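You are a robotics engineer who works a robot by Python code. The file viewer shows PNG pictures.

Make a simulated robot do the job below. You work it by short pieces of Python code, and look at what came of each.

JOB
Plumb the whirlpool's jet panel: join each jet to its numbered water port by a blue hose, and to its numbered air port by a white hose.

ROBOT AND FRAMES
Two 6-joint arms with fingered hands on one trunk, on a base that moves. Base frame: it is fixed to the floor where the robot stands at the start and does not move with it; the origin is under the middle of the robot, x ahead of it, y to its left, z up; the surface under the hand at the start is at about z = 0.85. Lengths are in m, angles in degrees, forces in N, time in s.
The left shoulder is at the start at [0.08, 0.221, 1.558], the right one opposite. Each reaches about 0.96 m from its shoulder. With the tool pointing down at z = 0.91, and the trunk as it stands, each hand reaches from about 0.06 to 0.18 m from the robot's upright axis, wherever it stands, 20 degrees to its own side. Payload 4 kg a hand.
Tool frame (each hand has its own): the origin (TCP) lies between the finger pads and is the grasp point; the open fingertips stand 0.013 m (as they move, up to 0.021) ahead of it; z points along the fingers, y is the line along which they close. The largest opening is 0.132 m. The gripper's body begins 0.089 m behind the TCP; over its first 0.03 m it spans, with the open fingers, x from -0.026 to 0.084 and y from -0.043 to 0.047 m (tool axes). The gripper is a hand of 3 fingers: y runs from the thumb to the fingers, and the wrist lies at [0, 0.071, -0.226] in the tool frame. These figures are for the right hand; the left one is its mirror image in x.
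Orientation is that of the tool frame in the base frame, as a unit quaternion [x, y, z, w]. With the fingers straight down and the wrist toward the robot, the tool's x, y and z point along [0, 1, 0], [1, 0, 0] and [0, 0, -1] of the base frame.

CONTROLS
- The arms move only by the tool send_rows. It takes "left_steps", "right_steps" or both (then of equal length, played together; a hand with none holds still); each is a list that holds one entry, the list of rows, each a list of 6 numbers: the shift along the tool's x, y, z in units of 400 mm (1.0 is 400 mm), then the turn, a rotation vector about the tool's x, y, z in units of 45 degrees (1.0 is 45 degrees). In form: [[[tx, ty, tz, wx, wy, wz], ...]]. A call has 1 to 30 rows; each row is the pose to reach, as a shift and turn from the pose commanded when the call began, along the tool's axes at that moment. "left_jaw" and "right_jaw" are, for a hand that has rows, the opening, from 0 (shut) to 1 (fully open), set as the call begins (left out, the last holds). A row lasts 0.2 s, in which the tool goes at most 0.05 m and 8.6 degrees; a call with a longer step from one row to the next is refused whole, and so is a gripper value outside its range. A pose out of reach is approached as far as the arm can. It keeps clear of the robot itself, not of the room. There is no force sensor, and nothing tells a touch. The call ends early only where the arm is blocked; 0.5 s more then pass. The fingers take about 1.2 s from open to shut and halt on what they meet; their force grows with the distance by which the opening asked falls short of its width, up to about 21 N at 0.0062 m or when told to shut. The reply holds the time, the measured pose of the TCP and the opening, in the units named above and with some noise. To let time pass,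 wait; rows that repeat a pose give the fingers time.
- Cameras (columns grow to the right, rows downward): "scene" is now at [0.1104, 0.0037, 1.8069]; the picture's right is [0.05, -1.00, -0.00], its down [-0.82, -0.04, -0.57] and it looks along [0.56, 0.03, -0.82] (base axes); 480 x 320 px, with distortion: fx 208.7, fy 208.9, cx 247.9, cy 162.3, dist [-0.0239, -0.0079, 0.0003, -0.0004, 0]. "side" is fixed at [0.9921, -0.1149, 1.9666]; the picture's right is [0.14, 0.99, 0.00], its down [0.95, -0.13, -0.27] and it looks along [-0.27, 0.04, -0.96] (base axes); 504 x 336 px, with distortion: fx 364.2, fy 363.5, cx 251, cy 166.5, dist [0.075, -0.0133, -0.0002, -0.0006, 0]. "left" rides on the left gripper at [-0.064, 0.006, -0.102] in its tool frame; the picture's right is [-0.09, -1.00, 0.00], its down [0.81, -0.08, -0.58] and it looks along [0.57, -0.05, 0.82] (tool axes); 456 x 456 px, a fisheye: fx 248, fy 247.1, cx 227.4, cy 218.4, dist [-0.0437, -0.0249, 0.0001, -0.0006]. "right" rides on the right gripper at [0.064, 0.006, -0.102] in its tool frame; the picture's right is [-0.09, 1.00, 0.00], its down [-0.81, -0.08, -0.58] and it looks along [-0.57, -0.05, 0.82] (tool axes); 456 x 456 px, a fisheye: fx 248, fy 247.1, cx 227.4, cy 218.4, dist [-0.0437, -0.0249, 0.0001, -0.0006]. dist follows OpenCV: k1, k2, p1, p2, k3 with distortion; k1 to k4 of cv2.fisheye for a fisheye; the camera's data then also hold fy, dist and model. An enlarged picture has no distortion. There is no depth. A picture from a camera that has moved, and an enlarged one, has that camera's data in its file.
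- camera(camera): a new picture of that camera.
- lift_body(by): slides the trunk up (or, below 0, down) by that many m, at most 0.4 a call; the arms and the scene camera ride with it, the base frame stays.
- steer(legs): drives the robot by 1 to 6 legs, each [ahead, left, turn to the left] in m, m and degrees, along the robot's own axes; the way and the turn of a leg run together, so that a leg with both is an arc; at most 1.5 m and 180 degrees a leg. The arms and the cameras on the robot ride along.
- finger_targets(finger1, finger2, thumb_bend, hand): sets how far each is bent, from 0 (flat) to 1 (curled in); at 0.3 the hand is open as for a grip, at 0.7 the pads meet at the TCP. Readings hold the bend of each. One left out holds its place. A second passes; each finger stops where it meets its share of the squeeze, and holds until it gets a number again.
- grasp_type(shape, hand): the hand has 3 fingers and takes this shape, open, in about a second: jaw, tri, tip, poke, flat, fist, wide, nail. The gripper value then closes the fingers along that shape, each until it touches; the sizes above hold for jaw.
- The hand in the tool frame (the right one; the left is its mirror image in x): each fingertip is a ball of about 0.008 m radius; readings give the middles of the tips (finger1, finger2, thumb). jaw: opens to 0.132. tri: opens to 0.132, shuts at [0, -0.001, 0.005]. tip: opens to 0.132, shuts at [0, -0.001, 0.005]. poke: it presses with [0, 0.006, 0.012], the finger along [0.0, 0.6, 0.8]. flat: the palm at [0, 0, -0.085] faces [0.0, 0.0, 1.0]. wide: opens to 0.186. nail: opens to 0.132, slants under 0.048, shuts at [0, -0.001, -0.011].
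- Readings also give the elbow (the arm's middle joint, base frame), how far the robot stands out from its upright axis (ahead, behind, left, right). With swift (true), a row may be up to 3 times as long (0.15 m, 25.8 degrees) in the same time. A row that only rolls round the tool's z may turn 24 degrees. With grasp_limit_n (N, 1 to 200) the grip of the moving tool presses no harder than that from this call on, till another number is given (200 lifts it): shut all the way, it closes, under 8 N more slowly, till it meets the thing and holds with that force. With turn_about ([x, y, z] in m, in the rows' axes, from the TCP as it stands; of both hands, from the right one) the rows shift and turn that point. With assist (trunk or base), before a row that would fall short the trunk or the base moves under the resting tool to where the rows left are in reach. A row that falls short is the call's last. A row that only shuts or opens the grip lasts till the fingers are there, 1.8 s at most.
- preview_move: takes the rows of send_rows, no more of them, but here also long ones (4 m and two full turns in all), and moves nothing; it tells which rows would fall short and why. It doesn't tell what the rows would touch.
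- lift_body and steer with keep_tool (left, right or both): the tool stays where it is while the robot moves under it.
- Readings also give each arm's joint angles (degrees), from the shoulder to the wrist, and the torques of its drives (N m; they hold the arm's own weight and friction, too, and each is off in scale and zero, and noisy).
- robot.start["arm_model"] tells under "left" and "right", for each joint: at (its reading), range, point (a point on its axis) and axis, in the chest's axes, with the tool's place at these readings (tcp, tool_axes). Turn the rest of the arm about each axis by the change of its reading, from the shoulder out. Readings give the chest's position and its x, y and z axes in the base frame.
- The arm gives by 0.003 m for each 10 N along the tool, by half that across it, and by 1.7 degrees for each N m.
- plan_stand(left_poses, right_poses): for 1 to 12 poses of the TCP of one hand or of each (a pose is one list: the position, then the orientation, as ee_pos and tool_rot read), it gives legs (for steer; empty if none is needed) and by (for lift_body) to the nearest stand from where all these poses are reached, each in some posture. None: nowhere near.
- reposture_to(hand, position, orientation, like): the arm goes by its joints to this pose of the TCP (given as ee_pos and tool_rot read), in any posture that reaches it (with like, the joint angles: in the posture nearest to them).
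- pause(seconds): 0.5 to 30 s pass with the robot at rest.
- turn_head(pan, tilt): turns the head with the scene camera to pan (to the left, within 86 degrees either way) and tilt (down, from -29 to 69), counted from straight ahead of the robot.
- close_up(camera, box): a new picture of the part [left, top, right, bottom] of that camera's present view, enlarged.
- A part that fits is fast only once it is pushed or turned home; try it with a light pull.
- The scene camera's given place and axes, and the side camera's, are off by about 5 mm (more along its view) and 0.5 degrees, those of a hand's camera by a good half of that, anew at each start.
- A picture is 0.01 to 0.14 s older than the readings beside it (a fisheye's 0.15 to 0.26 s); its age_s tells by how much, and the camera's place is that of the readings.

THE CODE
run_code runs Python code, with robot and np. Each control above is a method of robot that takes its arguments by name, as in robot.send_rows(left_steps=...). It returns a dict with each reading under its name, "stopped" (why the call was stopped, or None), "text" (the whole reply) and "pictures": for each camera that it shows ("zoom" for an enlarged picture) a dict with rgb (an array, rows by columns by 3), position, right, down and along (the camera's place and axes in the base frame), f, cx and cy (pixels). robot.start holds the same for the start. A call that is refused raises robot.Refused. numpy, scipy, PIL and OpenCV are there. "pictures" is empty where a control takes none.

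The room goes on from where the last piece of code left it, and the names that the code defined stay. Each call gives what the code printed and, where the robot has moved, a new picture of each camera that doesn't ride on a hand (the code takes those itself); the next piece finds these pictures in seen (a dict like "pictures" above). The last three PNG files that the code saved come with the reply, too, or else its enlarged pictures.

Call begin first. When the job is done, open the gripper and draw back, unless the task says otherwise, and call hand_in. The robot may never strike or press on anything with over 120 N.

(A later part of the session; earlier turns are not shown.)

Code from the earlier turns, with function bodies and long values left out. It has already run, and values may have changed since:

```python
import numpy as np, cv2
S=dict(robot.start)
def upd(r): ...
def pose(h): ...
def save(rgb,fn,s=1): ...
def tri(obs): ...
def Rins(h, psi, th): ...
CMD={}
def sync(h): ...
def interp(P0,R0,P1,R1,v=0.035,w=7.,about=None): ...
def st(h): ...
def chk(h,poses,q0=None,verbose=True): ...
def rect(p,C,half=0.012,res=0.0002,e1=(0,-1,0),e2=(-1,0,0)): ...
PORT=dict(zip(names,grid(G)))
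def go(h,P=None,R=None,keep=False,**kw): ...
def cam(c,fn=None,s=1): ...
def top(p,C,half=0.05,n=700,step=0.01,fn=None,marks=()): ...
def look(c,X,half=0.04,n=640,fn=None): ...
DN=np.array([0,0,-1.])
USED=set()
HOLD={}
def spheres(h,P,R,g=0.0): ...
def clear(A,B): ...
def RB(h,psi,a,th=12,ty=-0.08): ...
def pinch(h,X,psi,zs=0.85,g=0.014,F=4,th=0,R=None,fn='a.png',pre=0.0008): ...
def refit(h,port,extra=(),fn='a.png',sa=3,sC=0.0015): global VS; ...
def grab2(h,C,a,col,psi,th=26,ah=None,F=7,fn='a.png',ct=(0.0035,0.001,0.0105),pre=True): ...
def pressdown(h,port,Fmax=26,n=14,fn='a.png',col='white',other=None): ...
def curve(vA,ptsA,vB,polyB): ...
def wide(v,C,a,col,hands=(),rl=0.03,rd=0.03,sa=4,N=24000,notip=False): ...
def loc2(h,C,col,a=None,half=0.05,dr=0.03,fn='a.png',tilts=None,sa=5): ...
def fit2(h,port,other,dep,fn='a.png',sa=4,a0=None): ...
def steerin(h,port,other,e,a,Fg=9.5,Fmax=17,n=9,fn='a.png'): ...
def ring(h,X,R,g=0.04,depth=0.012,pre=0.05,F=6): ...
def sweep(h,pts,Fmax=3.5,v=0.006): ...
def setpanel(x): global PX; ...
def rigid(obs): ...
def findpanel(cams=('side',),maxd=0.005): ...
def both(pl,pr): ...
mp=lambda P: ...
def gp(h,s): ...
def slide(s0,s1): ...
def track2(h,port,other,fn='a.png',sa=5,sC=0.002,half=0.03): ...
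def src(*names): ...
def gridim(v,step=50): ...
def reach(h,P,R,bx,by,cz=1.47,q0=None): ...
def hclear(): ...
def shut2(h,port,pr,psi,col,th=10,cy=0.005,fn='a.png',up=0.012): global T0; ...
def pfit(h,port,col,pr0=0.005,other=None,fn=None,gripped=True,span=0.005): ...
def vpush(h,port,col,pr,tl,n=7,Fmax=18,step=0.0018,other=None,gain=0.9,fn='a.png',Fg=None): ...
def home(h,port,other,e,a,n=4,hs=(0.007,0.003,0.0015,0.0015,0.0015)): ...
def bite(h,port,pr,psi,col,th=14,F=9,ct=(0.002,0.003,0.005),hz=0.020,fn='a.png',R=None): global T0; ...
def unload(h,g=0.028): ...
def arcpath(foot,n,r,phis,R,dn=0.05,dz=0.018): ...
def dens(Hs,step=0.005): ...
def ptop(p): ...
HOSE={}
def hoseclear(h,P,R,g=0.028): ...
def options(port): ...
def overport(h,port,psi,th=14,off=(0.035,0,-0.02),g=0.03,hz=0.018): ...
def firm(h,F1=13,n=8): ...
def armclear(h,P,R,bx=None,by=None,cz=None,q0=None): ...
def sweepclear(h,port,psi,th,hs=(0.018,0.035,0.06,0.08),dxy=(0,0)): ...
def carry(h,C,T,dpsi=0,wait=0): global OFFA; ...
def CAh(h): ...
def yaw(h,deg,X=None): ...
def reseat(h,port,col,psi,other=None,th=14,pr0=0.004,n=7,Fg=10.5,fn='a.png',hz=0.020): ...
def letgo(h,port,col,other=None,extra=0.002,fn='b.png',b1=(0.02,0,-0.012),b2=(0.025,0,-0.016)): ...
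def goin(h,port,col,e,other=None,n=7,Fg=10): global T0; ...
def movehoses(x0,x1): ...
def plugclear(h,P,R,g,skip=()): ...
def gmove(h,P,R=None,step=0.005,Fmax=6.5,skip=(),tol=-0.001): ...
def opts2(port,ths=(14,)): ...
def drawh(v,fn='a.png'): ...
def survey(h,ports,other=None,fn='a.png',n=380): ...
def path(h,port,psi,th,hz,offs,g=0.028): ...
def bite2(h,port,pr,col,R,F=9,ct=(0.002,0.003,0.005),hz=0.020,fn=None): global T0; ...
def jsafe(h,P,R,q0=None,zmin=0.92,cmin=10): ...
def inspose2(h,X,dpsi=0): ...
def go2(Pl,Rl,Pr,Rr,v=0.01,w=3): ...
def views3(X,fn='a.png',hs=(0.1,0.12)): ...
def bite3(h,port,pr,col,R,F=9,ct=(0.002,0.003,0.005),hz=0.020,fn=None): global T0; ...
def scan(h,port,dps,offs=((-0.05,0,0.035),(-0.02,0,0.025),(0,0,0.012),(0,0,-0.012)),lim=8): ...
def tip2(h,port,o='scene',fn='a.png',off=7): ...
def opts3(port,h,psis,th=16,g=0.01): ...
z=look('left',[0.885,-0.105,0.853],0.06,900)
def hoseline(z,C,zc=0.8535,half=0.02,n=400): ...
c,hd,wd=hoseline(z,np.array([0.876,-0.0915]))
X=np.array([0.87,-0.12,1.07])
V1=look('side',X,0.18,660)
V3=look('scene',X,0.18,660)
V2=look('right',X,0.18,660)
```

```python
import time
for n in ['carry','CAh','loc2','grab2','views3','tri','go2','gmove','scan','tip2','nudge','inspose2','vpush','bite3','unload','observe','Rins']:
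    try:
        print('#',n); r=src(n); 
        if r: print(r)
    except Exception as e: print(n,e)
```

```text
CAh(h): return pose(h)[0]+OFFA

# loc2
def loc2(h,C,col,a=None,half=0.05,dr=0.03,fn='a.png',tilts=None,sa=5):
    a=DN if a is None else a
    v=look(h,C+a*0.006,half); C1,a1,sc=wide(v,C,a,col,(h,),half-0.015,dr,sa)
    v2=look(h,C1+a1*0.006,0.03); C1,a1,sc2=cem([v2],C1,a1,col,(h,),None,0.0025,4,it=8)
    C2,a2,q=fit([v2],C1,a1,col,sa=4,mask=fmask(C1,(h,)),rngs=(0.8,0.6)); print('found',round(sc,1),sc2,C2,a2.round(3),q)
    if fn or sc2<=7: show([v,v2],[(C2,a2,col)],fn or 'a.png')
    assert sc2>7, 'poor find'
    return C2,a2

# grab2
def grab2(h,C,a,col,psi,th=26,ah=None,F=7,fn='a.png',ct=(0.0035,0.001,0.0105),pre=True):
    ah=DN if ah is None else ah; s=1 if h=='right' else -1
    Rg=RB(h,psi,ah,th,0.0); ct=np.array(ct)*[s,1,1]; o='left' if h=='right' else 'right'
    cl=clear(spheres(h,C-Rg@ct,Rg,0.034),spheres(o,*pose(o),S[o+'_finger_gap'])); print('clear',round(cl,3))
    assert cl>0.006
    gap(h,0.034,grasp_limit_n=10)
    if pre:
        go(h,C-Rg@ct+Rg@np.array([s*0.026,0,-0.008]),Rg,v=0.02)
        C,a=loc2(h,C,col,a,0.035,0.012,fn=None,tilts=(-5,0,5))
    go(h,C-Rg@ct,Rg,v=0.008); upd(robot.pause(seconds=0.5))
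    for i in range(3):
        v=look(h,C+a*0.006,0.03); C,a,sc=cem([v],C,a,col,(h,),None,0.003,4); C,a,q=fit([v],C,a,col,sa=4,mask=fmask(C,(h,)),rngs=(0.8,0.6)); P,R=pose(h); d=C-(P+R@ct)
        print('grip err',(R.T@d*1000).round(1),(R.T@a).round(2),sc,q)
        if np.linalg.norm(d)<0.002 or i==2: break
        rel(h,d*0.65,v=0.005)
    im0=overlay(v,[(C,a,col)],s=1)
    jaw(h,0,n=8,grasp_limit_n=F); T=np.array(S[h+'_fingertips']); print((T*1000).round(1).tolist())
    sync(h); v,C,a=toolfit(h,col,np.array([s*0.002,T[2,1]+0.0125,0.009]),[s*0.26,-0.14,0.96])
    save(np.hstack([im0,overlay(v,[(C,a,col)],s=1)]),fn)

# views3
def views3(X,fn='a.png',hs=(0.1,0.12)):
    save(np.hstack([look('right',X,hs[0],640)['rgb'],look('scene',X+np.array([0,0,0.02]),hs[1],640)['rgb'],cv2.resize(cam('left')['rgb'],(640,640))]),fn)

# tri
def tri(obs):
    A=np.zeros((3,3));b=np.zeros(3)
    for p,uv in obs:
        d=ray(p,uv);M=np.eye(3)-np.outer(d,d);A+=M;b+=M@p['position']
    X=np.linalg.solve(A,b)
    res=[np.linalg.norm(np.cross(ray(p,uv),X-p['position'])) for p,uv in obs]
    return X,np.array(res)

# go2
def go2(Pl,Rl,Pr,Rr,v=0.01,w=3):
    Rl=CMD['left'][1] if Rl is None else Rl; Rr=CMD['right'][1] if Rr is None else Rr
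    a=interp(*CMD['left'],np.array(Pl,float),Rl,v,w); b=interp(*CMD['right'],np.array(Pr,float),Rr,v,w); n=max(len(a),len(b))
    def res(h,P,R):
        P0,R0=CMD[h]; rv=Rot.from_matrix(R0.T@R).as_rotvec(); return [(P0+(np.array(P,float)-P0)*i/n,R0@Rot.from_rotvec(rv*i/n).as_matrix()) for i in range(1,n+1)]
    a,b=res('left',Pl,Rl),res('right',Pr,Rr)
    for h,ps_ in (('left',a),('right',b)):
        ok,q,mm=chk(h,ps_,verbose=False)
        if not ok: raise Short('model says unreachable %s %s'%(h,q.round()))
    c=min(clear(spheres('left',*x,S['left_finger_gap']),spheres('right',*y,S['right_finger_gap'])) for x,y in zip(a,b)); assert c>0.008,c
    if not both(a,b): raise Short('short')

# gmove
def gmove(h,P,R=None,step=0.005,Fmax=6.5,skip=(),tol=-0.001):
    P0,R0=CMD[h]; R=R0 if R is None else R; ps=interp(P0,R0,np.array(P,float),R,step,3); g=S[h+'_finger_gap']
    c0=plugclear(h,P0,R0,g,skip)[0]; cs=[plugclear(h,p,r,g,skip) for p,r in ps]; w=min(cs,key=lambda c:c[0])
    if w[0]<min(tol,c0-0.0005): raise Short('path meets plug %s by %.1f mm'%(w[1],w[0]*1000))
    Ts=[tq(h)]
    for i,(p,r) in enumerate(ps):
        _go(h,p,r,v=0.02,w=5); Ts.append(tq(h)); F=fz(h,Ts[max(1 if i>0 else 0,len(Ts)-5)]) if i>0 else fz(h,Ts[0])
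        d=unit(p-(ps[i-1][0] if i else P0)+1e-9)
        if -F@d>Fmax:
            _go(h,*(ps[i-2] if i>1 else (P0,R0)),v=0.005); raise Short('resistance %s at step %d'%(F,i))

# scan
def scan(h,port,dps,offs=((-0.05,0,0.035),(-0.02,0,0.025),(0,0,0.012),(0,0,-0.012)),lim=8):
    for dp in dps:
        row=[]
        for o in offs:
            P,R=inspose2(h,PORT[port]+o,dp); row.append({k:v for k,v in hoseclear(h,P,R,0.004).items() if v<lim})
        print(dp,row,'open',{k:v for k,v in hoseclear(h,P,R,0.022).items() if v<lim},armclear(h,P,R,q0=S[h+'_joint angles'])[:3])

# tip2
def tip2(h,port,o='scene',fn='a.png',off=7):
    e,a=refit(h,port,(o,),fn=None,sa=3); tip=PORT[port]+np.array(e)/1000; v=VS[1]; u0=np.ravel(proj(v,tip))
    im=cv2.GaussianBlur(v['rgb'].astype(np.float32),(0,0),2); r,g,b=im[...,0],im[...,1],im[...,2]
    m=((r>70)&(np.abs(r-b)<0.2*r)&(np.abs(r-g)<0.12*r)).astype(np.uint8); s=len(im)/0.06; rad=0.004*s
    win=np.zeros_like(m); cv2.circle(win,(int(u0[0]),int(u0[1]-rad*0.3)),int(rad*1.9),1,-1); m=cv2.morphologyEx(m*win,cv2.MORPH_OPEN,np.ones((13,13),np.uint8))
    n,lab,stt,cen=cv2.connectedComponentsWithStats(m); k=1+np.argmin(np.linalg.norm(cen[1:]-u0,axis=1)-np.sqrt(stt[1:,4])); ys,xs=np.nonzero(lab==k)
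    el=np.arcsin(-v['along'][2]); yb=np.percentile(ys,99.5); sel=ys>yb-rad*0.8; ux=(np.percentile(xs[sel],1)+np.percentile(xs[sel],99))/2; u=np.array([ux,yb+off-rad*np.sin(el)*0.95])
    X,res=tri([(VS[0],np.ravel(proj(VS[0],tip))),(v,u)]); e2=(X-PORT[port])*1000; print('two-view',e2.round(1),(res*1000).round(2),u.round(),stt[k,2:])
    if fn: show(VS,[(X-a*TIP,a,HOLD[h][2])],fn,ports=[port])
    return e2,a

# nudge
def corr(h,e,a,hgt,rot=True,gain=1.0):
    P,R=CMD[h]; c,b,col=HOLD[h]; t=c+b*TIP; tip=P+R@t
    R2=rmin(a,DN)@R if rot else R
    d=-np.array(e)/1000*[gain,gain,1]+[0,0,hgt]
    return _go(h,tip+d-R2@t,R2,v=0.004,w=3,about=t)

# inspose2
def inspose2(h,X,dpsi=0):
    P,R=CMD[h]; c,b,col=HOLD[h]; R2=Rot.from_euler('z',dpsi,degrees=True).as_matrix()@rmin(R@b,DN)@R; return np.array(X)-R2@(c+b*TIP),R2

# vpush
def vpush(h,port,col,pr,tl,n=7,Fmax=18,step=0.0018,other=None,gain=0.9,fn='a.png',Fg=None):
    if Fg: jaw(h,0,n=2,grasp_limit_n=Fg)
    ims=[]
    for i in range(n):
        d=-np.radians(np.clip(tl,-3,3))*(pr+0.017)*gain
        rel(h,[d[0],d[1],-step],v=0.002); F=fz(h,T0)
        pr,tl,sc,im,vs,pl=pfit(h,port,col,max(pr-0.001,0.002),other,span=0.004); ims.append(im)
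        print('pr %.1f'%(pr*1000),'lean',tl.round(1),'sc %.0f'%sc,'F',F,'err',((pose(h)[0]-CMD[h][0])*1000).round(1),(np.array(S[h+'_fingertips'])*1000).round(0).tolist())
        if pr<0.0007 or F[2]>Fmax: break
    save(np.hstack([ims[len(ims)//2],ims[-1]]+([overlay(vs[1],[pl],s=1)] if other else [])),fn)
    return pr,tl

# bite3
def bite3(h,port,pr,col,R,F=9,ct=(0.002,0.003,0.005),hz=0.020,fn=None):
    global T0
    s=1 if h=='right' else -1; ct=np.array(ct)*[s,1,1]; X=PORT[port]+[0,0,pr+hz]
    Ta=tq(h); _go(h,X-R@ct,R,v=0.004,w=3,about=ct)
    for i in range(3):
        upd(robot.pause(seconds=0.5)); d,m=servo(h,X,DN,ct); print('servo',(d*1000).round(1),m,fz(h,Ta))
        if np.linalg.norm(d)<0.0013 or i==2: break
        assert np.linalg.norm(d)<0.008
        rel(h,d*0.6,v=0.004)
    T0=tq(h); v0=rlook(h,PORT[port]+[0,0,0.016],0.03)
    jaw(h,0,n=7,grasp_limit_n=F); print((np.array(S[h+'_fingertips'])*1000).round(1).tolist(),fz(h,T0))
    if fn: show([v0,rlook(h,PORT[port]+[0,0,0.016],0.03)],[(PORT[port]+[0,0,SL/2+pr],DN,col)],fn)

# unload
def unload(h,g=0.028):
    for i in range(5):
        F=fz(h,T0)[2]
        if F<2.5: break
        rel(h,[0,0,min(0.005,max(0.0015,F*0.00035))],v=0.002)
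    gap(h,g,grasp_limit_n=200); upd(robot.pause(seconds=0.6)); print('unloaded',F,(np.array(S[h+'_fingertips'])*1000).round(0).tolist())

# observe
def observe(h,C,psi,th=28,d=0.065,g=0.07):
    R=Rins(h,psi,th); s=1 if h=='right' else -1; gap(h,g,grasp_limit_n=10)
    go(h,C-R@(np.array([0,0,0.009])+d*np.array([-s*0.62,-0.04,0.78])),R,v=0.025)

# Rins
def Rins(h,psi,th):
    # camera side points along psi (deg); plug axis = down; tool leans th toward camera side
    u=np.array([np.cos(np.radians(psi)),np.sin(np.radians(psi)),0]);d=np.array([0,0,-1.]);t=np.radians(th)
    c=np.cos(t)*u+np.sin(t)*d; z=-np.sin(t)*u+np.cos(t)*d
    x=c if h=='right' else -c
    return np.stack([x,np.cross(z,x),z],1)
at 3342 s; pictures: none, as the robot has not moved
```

```python
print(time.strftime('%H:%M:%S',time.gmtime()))
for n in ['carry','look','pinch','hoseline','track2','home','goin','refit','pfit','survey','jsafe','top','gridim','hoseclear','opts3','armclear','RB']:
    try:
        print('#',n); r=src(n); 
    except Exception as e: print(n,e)
CA,res=tri([(V1,(373,306)),(V2,(336,490)),(V3,(371,436))]); print(CA,res)
st()
save(np.hstack([look('side',CA+[0,0,0.05],0.15,640)['rgb'],look('right',CA+[0,0,0.05],0.15,640)['rgb'],look('scene',CA+[0,0,0.05],0.15,640)['rgb']]),'a.png')
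look('side',[0.78,-0.25,0.9],0.4,1000,'b.png');
```

```text
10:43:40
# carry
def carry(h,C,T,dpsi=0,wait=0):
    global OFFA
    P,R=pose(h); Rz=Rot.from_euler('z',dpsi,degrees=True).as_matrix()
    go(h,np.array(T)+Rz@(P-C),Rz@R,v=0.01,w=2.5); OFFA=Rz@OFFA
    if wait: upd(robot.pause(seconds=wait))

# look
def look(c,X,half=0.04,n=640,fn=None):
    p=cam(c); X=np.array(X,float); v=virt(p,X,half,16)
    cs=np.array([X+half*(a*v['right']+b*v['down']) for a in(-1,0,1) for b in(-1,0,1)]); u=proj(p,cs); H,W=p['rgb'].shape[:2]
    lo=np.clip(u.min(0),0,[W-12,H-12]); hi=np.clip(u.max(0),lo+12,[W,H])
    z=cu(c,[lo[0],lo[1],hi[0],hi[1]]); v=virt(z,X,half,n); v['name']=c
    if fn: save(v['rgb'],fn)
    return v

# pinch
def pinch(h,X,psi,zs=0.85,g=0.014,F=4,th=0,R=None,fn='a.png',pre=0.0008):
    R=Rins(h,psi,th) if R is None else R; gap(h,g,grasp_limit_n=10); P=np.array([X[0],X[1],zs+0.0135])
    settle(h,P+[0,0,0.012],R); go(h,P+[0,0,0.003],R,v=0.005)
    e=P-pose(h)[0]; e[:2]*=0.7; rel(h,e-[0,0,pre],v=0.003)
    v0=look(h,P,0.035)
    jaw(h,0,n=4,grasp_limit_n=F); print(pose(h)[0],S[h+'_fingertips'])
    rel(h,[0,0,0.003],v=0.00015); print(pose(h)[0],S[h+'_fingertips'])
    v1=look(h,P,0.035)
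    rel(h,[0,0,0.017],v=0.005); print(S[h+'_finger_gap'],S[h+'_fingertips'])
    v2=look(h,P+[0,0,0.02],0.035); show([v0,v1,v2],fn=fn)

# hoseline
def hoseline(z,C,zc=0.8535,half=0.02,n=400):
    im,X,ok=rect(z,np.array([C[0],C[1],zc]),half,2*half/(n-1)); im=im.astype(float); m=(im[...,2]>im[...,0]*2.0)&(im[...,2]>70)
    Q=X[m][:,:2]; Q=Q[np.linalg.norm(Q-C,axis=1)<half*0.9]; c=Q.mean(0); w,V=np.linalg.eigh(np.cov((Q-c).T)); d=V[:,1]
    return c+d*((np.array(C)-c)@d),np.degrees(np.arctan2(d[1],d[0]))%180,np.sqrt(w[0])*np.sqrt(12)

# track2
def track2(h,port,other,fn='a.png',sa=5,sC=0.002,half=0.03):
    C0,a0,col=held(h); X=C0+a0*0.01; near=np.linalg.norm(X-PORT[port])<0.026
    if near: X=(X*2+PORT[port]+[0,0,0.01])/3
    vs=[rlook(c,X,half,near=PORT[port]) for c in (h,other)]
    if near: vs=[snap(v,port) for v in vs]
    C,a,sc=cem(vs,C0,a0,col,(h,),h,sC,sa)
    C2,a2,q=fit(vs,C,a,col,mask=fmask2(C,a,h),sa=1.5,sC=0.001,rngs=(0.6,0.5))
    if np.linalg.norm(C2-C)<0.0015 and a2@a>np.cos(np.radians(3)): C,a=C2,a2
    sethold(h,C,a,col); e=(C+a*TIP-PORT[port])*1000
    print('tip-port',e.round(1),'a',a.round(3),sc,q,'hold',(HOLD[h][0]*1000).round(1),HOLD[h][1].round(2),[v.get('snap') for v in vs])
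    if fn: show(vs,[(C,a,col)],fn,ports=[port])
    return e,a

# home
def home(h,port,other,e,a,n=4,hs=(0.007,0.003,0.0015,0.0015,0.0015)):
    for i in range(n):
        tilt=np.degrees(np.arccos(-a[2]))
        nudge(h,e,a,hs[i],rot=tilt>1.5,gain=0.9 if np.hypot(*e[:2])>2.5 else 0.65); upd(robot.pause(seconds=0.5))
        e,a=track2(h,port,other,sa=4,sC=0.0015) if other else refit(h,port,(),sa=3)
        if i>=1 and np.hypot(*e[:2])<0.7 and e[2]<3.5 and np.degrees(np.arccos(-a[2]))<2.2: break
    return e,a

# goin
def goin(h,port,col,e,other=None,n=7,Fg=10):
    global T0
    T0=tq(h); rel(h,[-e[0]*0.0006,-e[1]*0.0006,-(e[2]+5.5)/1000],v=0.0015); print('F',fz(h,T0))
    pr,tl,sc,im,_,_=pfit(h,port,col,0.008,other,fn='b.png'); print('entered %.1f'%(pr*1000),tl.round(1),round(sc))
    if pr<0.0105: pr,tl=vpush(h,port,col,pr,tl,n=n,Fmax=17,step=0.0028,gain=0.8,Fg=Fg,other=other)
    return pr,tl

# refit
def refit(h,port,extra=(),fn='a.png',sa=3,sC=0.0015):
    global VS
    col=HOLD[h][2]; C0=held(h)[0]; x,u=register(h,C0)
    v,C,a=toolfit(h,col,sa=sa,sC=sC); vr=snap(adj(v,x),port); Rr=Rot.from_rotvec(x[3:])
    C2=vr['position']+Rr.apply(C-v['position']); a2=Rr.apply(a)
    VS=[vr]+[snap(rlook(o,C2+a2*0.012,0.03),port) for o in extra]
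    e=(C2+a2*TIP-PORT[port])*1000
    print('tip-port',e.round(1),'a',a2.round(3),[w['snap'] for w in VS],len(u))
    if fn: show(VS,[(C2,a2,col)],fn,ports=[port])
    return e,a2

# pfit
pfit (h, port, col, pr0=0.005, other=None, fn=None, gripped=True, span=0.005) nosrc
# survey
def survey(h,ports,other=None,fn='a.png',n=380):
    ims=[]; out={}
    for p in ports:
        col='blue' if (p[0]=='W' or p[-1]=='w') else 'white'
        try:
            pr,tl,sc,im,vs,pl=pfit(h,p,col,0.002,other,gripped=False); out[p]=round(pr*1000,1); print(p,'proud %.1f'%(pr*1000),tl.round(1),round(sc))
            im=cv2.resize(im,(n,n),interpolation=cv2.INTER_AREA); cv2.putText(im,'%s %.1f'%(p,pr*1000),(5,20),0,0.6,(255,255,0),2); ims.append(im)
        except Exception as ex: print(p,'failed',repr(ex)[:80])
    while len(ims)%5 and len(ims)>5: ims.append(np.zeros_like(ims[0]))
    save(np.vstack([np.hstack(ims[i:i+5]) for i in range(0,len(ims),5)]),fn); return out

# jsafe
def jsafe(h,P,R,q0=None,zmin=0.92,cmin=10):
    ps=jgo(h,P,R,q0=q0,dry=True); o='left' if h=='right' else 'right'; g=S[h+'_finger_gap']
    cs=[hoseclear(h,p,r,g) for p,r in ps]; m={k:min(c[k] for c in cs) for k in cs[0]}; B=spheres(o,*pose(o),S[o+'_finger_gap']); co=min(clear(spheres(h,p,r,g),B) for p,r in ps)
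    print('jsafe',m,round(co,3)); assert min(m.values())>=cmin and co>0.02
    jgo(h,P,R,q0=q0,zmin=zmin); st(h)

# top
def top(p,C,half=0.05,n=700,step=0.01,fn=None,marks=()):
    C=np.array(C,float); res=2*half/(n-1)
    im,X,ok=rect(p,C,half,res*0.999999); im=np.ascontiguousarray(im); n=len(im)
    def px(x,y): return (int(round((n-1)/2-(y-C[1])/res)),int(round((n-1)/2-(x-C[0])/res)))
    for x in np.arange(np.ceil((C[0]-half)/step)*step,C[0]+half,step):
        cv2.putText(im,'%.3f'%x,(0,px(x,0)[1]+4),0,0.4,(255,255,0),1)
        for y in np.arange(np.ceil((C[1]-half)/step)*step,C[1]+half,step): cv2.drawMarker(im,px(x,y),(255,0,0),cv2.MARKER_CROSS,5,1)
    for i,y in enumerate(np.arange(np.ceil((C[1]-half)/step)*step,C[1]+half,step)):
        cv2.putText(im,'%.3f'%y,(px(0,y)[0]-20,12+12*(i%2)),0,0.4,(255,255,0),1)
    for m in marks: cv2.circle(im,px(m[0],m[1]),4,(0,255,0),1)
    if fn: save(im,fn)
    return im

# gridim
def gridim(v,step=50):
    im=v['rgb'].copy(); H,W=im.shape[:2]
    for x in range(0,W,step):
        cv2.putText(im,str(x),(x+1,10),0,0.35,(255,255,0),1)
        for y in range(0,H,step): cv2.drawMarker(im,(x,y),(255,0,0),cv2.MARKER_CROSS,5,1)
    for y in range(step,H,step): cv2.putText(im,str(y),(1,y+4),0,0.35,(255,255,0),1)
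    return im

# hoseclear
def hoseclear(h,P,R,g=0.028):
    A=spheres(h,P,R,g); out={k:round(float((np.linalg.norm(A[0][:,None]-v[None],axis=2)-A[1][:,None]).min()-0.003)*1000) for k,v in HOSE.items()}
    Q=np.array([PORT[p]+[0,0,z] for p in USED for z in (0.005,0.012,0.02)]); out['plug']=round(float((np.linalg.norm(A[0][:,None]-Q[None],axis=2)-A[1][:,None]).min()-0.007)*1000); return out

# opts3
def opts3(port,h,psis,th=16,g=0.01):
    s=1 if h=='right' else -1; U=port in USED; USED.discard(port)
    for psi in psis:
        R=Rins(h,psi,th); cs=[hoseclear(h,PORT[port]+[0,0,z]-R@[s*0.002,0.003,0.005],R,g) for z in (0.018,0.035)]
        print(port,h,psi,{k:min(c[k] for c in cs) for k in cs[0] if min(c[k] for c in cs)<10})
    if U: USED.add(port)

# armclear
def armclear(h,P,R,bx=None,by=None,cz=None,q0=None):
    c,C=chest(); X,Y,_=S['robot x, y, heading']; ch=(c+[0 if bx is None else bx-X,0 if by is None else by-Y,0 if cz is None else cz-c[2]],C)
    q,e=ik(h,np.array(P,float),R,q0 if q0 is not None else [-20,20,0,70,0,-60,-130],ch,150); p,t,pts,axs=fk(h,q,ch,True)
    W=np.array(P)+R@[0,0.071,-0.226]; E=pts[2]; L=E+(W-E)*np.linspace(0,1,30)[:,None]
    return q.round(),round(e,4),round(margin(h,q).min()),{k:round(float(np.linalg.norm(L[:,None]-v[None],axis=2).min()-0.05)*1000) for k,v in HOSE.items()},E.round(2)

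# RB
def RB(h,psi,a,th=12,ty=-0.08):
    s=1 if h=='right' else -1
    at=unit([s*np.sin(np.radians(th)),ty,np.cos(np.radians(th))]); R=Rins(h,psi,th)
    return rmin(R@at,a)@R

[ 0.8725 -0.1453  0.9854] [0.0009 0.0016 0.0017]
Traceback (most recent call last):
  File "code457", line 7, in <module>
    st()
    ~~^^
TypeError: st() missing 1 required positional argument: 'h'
at 3342 s; pictures: none, as the robot has not moved
```

```python
OFFA=CA-pose('left')[0]; print(OFFA)
st('left'); st('right')
save(np.hstack([look('side',CA+[0,0,0.05],0.15,640)['rgb'],look('right',CA+[0,0,0.05],0.15,640)['rgb'],look('scene',CA+[0,0,0.05],0.15,640)['rgb']]),'a.png')
look('side',[0.78,-0.25,0.9],0.4,1000,'b.png');
print({k:v.round(3) for k,v in PORT.items()})
for k in HOSE: print(k,HOSE[k][::max(1,len(HOSE[k])//8)].round(3).tolist())
```

```text
[-0.0021 -0.0268 -0.2305]
left P [ 0.8746 -0.1185  1.2159] err [-0.4  1.5  0.9] rot [ 0.1  0.1 -0.2] q [-2.4, 37.1, 0.0, 107.4, 0.5, -94.9, -136.2] gap 0.0
right P [ 0.8206 -0.7214  1.0158] err [ 1.9 -0.3  1.2] rot [-0.   0.  -0.1] q [32.2, 47.0, 0.0, 55.4, 43.5, -104.9, 114.6] gap 0.0348
{'J4a': array([ 0.719, -0.53 ,  0.895]), 'J4w': array([ 0.721, -0.502,  0.895]), 'J2a': array([ 0.723, -0.452,  0.895]), 'J2w': array([ 0.725, -0.424,  0.895]), 'J5a': array([ 0.728, -0.374,  0.895]), 'J5w': array([ 0.729, -0.346,  0.895]), 'J1a': array([ 0.732, -0.296,  0.895]), 'J1w': array([ 0.734, -0.268,  0.895]), 'J3a': array([ 0.736, -0.218,  0.895]), 'J3w': array([ 0.738, -0.191,  0.895]), 'A5': array([ 0.79 , -0.436,  0.895]), 'A4': array([ 0.792, -0.4  ,  0.895]), 'A3': array([ 0.794, -0.364,  0.895]), 'A2': array([ 0.796, -0.328,  0.895]), 'A1': array([ 0.798, -0.292,  0.895]), 'W5': array([ 0.844, -0.439,  0.895]), 'W4': array([ 0.846, -0.403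,  0.895]), 'W3': array([ 0.848, -0.367,  0.895]), 'W2': array([ 0.85 , -0.331,  0.895]), 'W1': array([ 0.852, -0.295,  0.895])}
B4 [[0.846, -0.403, 0.921], [0.839, -0.422, 0.955], [0.837, -0.437, 0.992], [0.84, -0.466, 1.019], [0.849, -0.502, 1.026], [0.842, -0.523, 0.996], [0.816, -0.522, 0.967], [0.781, -0.516, 0.949], [0.745, -0.509, 0.933]]
W3 [[0.736, -0.218, 0.921], [0.731, -0.231, 0.958], [0.728, -0.231, 0.998], [0.731, -0.238, 1.036], [0.752, -0.265, 1.054], [0.773, -0.295, 1.041], [0.786, -0.325, 1.019], [0.793, -0.347, 0.987], [0.794, -0.361, 0.949]]
W4 [[0.793, -0.4, 0.921], [0.804, -0.405, 0.955], [0.836, -0.427, 0.963], [0.865, -0.454, 0.966], [0.876, -0.489, 0.977], [0.851, -0.515, 0.987], [0.814, -0.519, 0.973], [0.778, -0.52, 0.954], [0.744, -0.525, 0.934]]
L5 [[0.791, -0.436, 0.921], [0.756, -0.437, 0.917], [0.723, -0.441, 0.907], [0.694, -0.451, 0.89], [0.664, -0.468, 0.881], [0.637, -0.451, 0.88], [0.645, -0.42, 0.887], [0.667, -0.396, 0.892], [0.698, -0.381, 0.895]]
L2 [[0.796, -0.328, 0.921], [0.761, -0.32, 0.905], [0.726, -0.31, 0.888], [0.69, -0.306, 0.87], [0.659, -0.318, 0.858], [0.652, -0.351, 0.856], [0.669, -0.387, 0.86], [0.693, -0.413, 0.878], [0.717, -0.438, 0.898]]
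L1 [[0.798, -0.292, 0.921], [0.769, -0.268, 0.907], [0.739, -0.248, 0.891], [0.708, -0.228, 0.875], [0.676, -0.209, 0.86], [0.649, -0.229, 0.855], [0.665, -0.264, 0.861], [0.686, -0.289, 0.876], [0.714, -0.299, 0.904]]
B5 [[0.729, -0.346, 0.921], [0.744, -0.358, 0.956], [0.756, -0.367, 0.993], [0.768, -0.375, 1.03], [0.787, -0.39, 1.061], [0.815, -0.414, 1.058], [0.835, -0.427, 1.028], [0.841, -0.433, 0.989], [0.844, -0.436, 0.949]]
B3 [[0.738, -0.191, 0.921], [0.755, -0.213, 0.949], [0.772, -0.23, 0.981], [0.785, -0.245, 1.015], [0.807, -0.262, 1.043], [0.824, -0.296, 1.039], [0.827, -0.326, 1.014], [0.833, -0.349, 0.982], [0.838, -0.362, 0.944]]
at 3342 s; pictures: a.png, b.png
```

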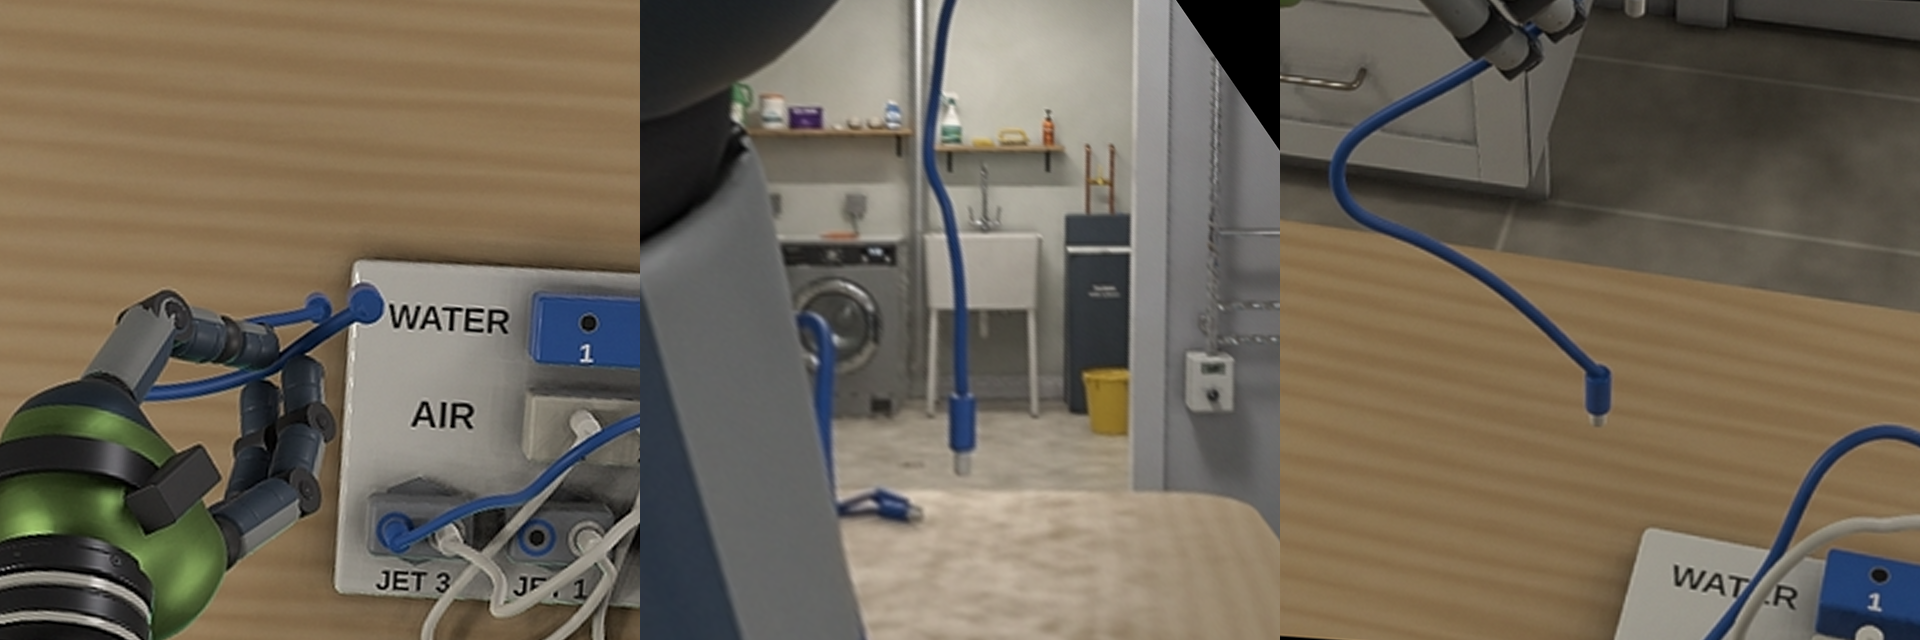

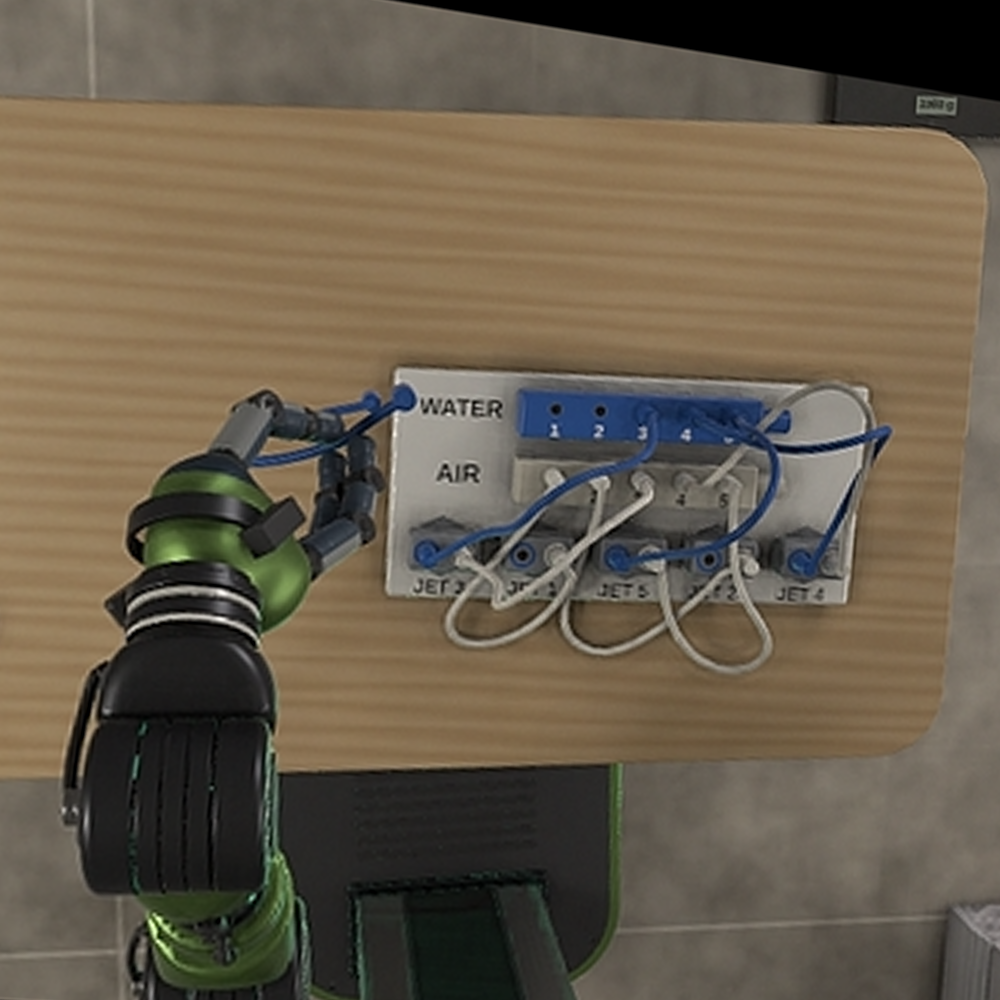

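```python
opts3('W2','right',range(280,365,10),th=16)
opts3('W2','right',range(280,365,10),th=24)
print(USED)
for psi in (300,310,320,330,340):
    for X in ([0.90,-0.30,0.99],PORT['W2']+[0,0,0.02]):
        R=RB('right',psi,DN,24,0.0); P=np.array(X)-R@[0.004,0.001,0.0105]
        print(psi,np.round(X,2),armclear('right',P,R,q0=S['right_joint angles']),{k:v for k,v in hoseclear('right',P,R,0.034).items() if v<10})
```

```text
W2 right 280 {'W3': 1, 'B5': -4, 'B3': -5}
W2 right 290 {'W3': 1, 'B5': 1, 'B3': -4, 'plug': 6}
W2 right 300 {'W3': 2, 'B5': 7, 'B3': -5, 'plug': 2}
W2 right 310 {'W3': 5, 'B3': -11, 'plug': -2}
W2 right 320 {'B3': -11, 'plug': -6}
W2 right 330 {'B3': -12, 'plug': -9}
W2 right 340 {'B3': -9, 'plug': -8}
W2 right 350 {'B3': -12, 'plug': -4}
W2 right 360 {'B3': -12, 'plug': 0}
W2 right 280 {'W3': 2, 'W4': 8, 'B5': -13, 'B3': -1}
W2 right 290 {'W3': 1, 'B5': -4, 'B3': -2, 'plug': 6}
W2 right 300 {'W3': 4, 'B5': 6, 'B3': -6, 'plug': 1}
W2 right 310 {'W3': 9, 'B3': -10, 'plug': -4}
W2 right 320 {'B3': -11, 'plug': -8}
W2 right 330 {'B3': -11, 'plug': -11}
W2 right 340 {'B3': -11, 'plug': -9}
W2 right 350 {'B3': -12, 'plug': -4}
W2 right 360 {'B3': -10, 'plug': 0}
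{'A4', 'J5a', 'J4w', 'A2', 'J4a', 'W5', 'J2a', 'J5w', 'A3', 'A5', 'J3w', 'W4', 'W3', 'J3a', 'J1a', 'A1'}
300 [ 0.9  -0.3   0.99] (array([ -5.,  42.,   0.,  60.,  35., -72., 162.]), np.float64(0.0001), 10, {'B4': 136, 'W3': 152, 'W4': 186, 'L5': 226, 'L2': 232, 'L1': 253, 'B5': 85, 'B3': 154}, array([ 0.54, -0.45,  1.18])) {}
300 [ 0.85 -0.33  0.92] (array([ -2.,  31.,   0.,  66.,  37., -70., 158.]), np.float64(0.0), 14, {'B4': 62, 'W3': 118, 'W4': 112, 'L5': 161, 'L2': 172, 'L1': 211, 'B5': 30, 'B3': 118}, array([ 0.49, -0.46,  1.13])) {'W3': -2, 'B3': 5, 'plug': 6}
310 [ 0.9  -0.3   0.99] (array([ -5.,  46.,   0.,  51.,  40., -75., 152.]), np.float64(0.0), 20, {'B4': 138, 'W3': 159, 'W4': 188, 'L5': 233, 'L2': 244, 'L1': 263, 'B5': 91, 'B3': 158}, array([ 0.56, -0.45,  1.2 ])) {}
310 [ 0.85 -0.33  0.92] (array([ -2.,  35.,   0.,  60.,  41., -74., 148.]), np.float64(0.0), 24, {'B4': 61, 'W3': 121, 'W4': 111, 'L5': 164, 'L2': 178, 'L1': 215, 'B5': 33, 'B3': 120}, array([ 0.51, -0.46,  1.14])) {'W3': 5, 'B3': 1, 'plug': 1}
320 [ 0.9  -0.3   0.99] (array([ -5.,  52.,   0.,  41.,  43., -78., 141.]), np.float64(0.0), 31, {'B4': 145, 'W3': 167, 'W4': 194, 'L5': 244, 'L2': 259, 'L1': 271, 'B5': 100, 'B3': 163}, array([ 0.58, -0.45,  1.23])) {}
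320 [ 0.85 -0.33  0.92] (array([ -2.,  39.,   0.,  52.,  44., -79., 138.]), np.float64(0.0), 34, {'B4': 64, 'W3': 123, 'W4': 112, 'L5': 169, 'L2': 187, 'L1': 217, 'B5': 36, 'B3': 121}, array([ 0.53, -0.46,  1.16])) {'B3': -4, 'plug': -4}
330 [ 0.9  -0.3   0.99] (array([ -5.,  60.,   0.,  25.,  46., -79., 128.]), np.float64(0.0), 23, {'B4': 158, 'W3': 182, 'W4': 203, 'L5': 262, 'L2': 273, 'L1': 284, 'B5': 118, 'B3': 172}, array([ 0.61, -0.44,  1.28])) {}
330 [ 0.85 -0.33  0.92] (array([ -3.,  45.,   0.,  43.,  46., -82., 128.]), np.float64(0.0001), 33, {'B4': 70, 'W3': 126, 'W4': 115, 'L5': 176, 'L2': 199, 'L1': 220, 'B5': 40, 'B3': 121}, array([ 0.56, -0.46,  1.19])) {'B3': -9, 'plug': -8}
340 [ 0.9  -0.3   0.99] (array([ -6.,  71.,   0.,   2.,  46., -77., 113.]), np.float64(0.0131), 0, {'B4': 177, 'W3': 202, 'W4': 213, 'L5': 283, 'L2': 287, 'L1': 296, 'B5': 143, 'B3': 184}, array([ 0.63, -0.43,  1.35])) {}
340 [ 0.85 -0.33  0.92] (array([ -4.,  51.,   0.,  30.,  46., -85., 117.]), np.float64(0.0), 28, {'B4': 80, 'W3': 131, 'W4': 121, 'L5': 187, 'L2': 207, 'L1': 223, 'B5': 49, 'B3': 122}, array([ 0.58, -0.45,  1.22])) {'B3': -9, 'plug': -8}
at 3342 s; pictures: none, as the robot has not moved
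```

```python
carry('left',CAh('left'),(0.895,-0.295,0.992),0,2)
C=CAh('left'); print(C)
Rg=RB('right',305,DN,24,0.0); Pg=C-Rg@[0.004,0.001,0.0105]+Rg@[0.05,0,-0.02]
print(Pg,armclear('right',Pg,Rg,q0=S['right_joint angles']))
P0,R0=CMD['right']
def chkpath(h,way,g=0.034):
    P,R=CMD[h]; o='left' if h=='right' else 'right'; B=spheres(o,*pose(o),S[o+'_finger_gap']); allp=[]
    for P2,R2 in way:
        ps=interp(P,R,np.array(P2,float),R2,0.01,4); allp+=ps; cs=[hoseclear(h,p,r,g) for p,r in ps]
        print(np.round(P2,3),{k:min(c[k] for c in cs) for k in cs[0] if min(c[k] for c in cs)<25},round(min(clear(spheres(h,p,r,g),B) for p,r in ps),3)); P,R=np.array(P2,float),R2
    print(chk(h,allp,verbose=False))
way=[([0.90,-0.62,1.07],Rins('right',310,22)),([0.935,-0.45,1.06],Rg),(Pg,Rg)]
chkpath('right',way)
```

```text
[ 0.8961 -0.2943  0.9918]
[ 0.9282 -0.3383  1.001 ] (array([ -1.,  50.,   0.,  45.,  40., -72., 151.]), np.float64(0.0), 21, {'B4': 135, 'W3': 184, 'W4': 180, 'L5': 241, 'L2': 255, 'L1': 284, 'B5': 106, 'B3': 183}, array([ 0.58, -0.47,  1.22]))
[ 0.9  -0.62  1.07] {} 0.318
[ 0.935 -0.45   1.06 ] {} 0.183
[ 0.928 -0.338  1.001] {} 0.103
(True, array([ -1.4807,  50.0717,   0.    ,  44.5059,  39.9347, -71.7251, 150.9168]), np.float64(11.445038193856547))
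at 3348 s; pictures: scene, side
```

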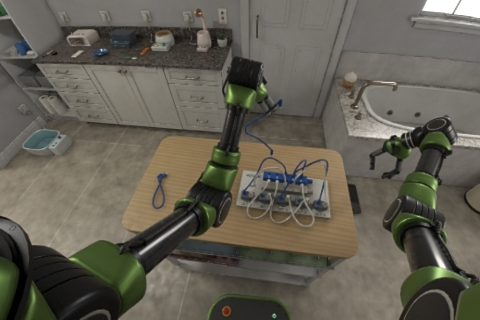

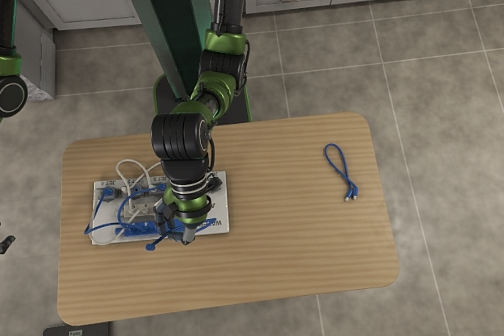

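```python
for P,R in way: go('right',P,R,v=0.02)
upd(robot.pause(seconds=1))
C,a=loc2('right',CAh('left'),'blue')
save(np.hstack([look('right',C+[0,0,0.03],0.08,640)['rgb'],look('scene',C+np.array([0,0,0.08]),0.2,640)['rgb'],look('side',C+[0,0,0.1],0.2,640)['rgb']]),'b.png')
```

```text
found 27.8 27.3 [ 0.8954 -0.2953  0.9955] [ 0.014 -0.019 -1.   ] [(111, 0.04)]
at 3355 s; pictures: scene, side, a.png, b.png
```

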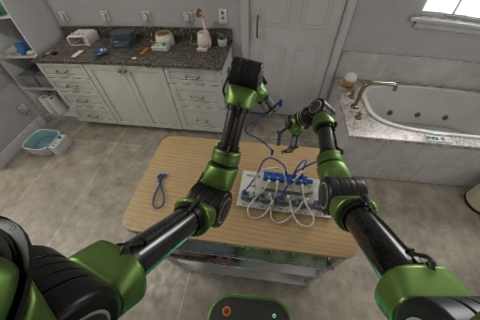

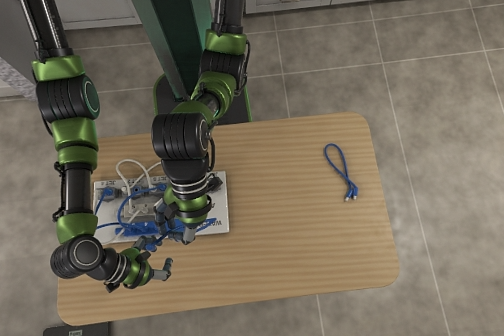

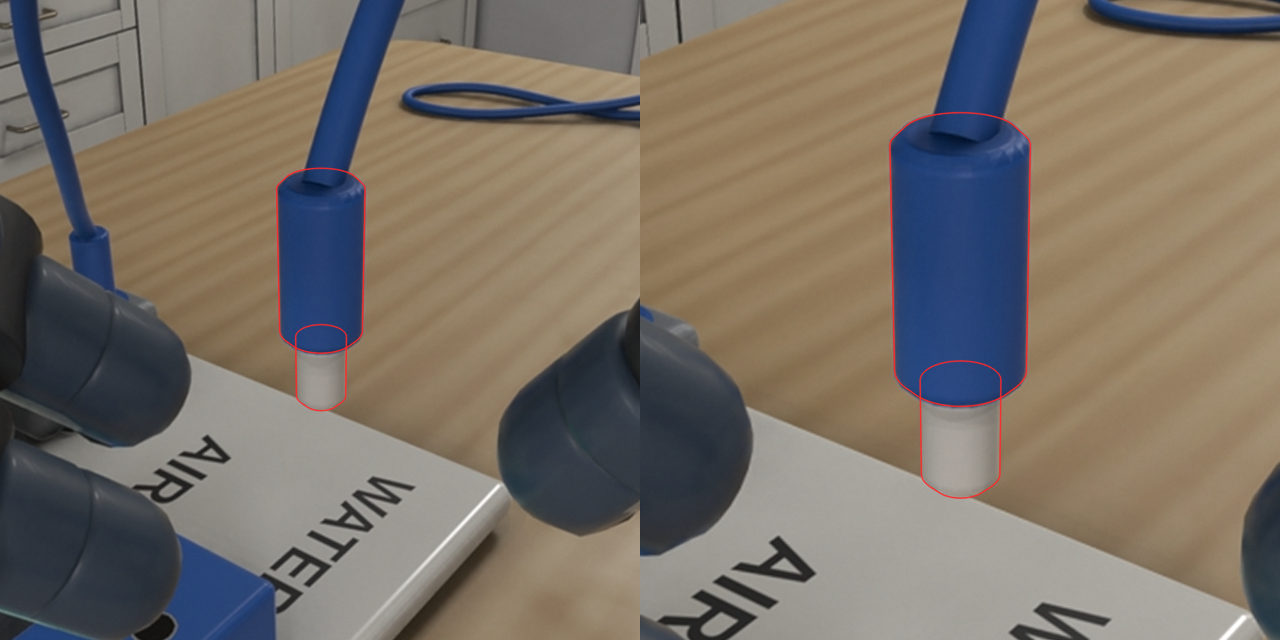

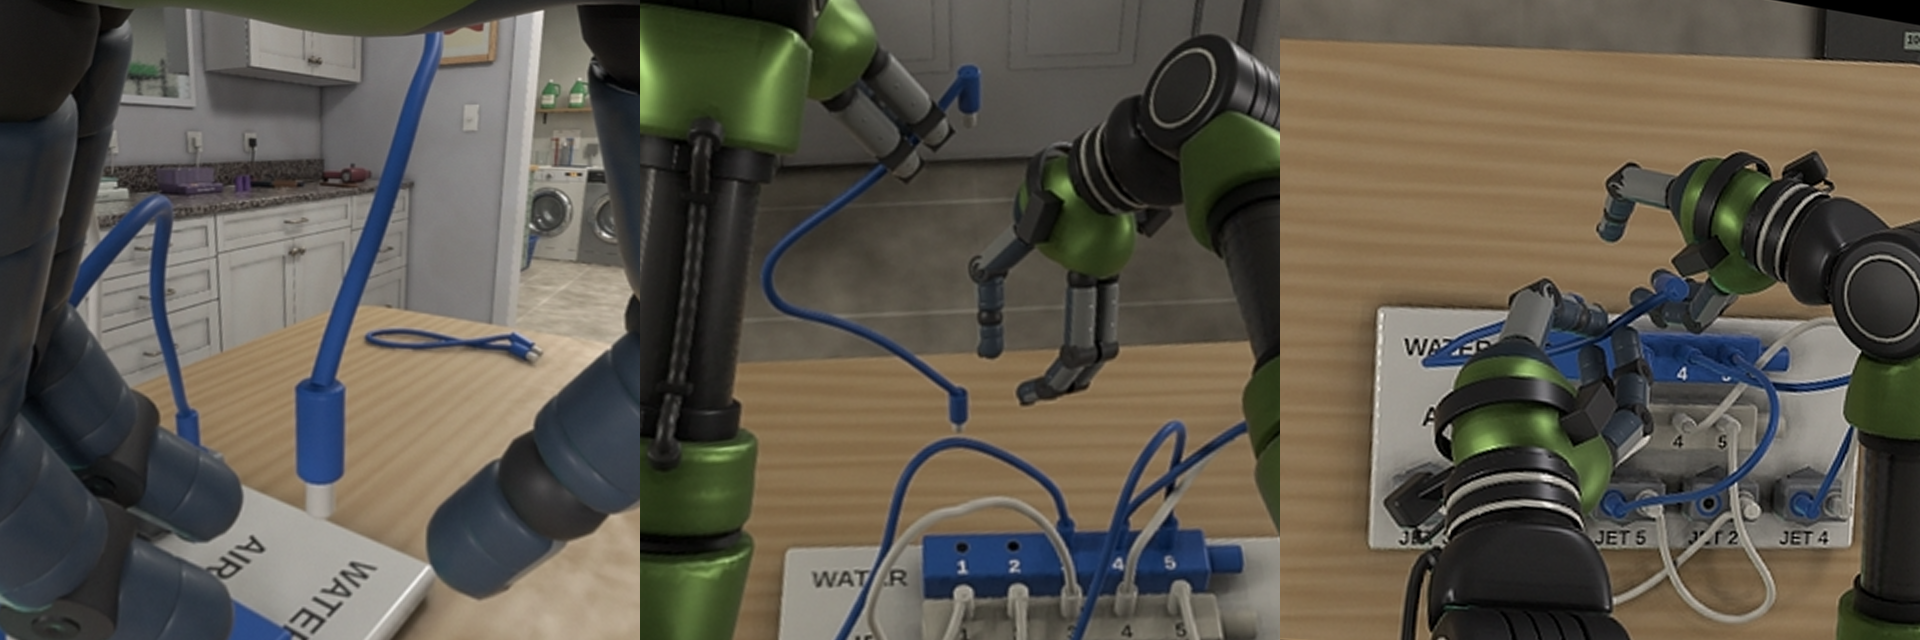

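```python
grab2('right',C,a,'blue',305,th=23,F=7,ct=(0.004,0.001,0.0105))
st('right'); print(HOLD['right'])
scan('right','W2',(-10,-5,0),offs=((0.04,0.02,0.035),(0.02,0.01,0.02),(0,0,0.012),(0,0,-0.012)))
```

```text
clear 0.051
found 27.6 28.2 [ 0.8956 -0.2944  0.995 ] [ 0.009 -0.019 -1.   ] [(108, 0.01)]
grip err [3.3 1.7 1.1] [0.45 0.01 0.89] 25.9 [(97, 0.01)]
grip err [ 1.3 -1.3 -0.5] [0.47 0.01 0.88] 23.4 [(93, 0.02)]
[[11.5, 11.5, 5.8], [-12.5, 3.1, 3.1], [0.2, -11.5, 2.4]]
  hold [ 3.9 -0.8  9.5] [ 0.32 -0.21  0.92] 13.6 [(59, 0.02)] [14.5 13.4 12.2]
right P [ 0.8944 -0.2943  1.0062] err [0. 0. 0.] rot [0. 0. 0.] q [-5.6, 41.8, 0.0, 61.7, 36.4, -75.7, 159.4] gap 0.0046
(array([ 0.0039, -0.0008,  0.0095]), array([ 0.323 , -0.2135,  0.922 ]), 'blue')
-10 [{}, {'B3': -7}, {'B3': -8}, {'B3': -12, 'plug': 5}] open {'W3': 6, 'B3': -11, 'plug': 7} (array([ -6.,  36.,   0.,  58.,  24., -73., 168.]), np.float64(0.0), 4)
-5 [{}, {'B3': -6}, {'B3': -10}, {'B3': -13, 'plug': 3}] open {'W3': 7, 'B3': -10, 'plug': 5} (array([ -6.,  38.,   0.,  56.,  26., -74., 163.]), np.float64(0.0), 9)
0 [{}, {'B3': -5}, {'B3': -11}, {'B3': -12, 'plug': 1}] open {'B3': -10, 'plug': 3} (array([ -6.,  39.,   0.,  53.,  27., -75., 158.]), np.float64(0.0), 14)
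at 3362 s; pictures: scene, side, a.png
```

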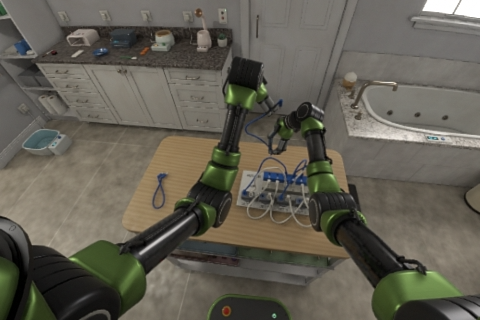

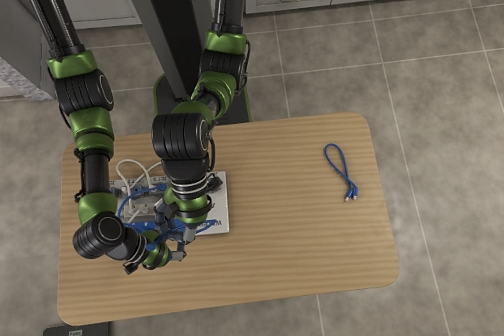

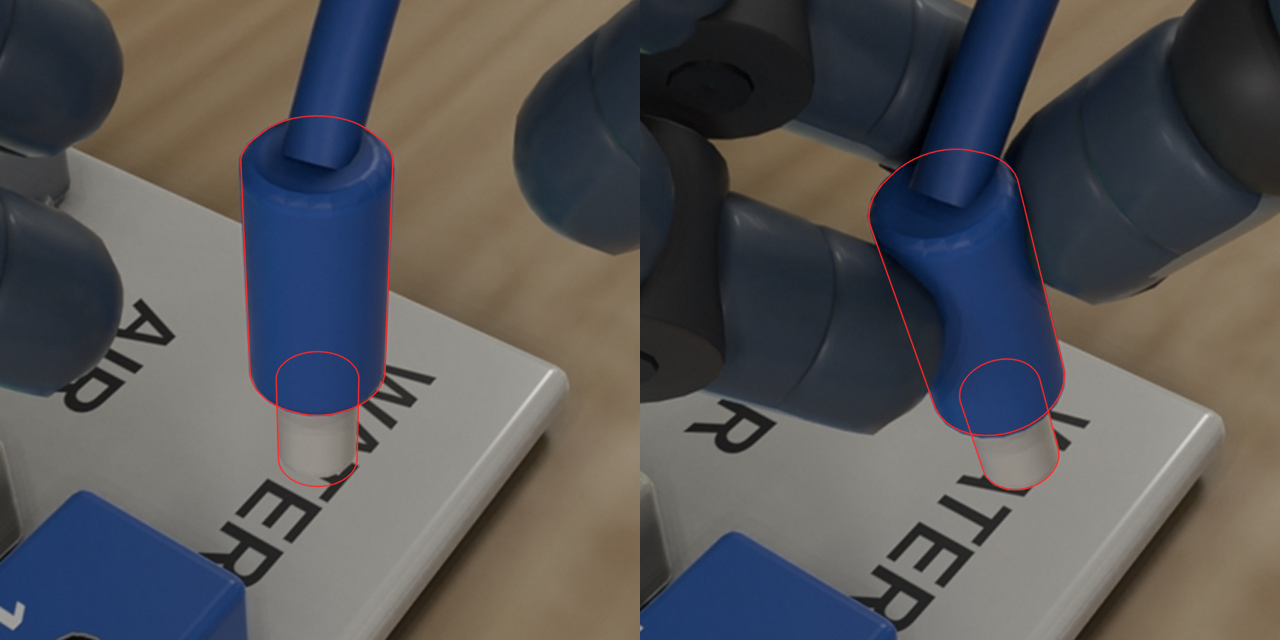

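```python
P,R=inspose2('right',PORT['W2']+[0.04,0.02,0.03],-4)
d=P-CMD['right'][0]; print(d)
go2(CMD['left'][0]+[-0.01,-0.01,-0.05],None,P,R,v=0.008)
e,a=refit('right','W2',('scene',),fn='a.png')
save(np.hstack([look('right',PORT['W2']+[0,0,0.03],0.08,640)['rgb'],look('scene',PORT['W2']+np.array([0,0,0.08]),0.15,640)['rgb'],cv2.resize(cam('left')['rgb'],(640,640))]),'b.png')
```

```text
[-0.0031 -0.0153 -0.0459]
  hold [ 4.4 -0.  10.5] [ 0.32 -0.21  0.93] 16.4 [(62, 0.02)] [13.6 13.6 13.2]
tip-port [40.7 18.6 27.4] a [-0.007  0.004 -1.   ] [([1.6, -0.2], 0.0), ([-2.5, -2.5], 0.0)] 2
at 3364 s; pictures: scene, side, a.png, b.png
```

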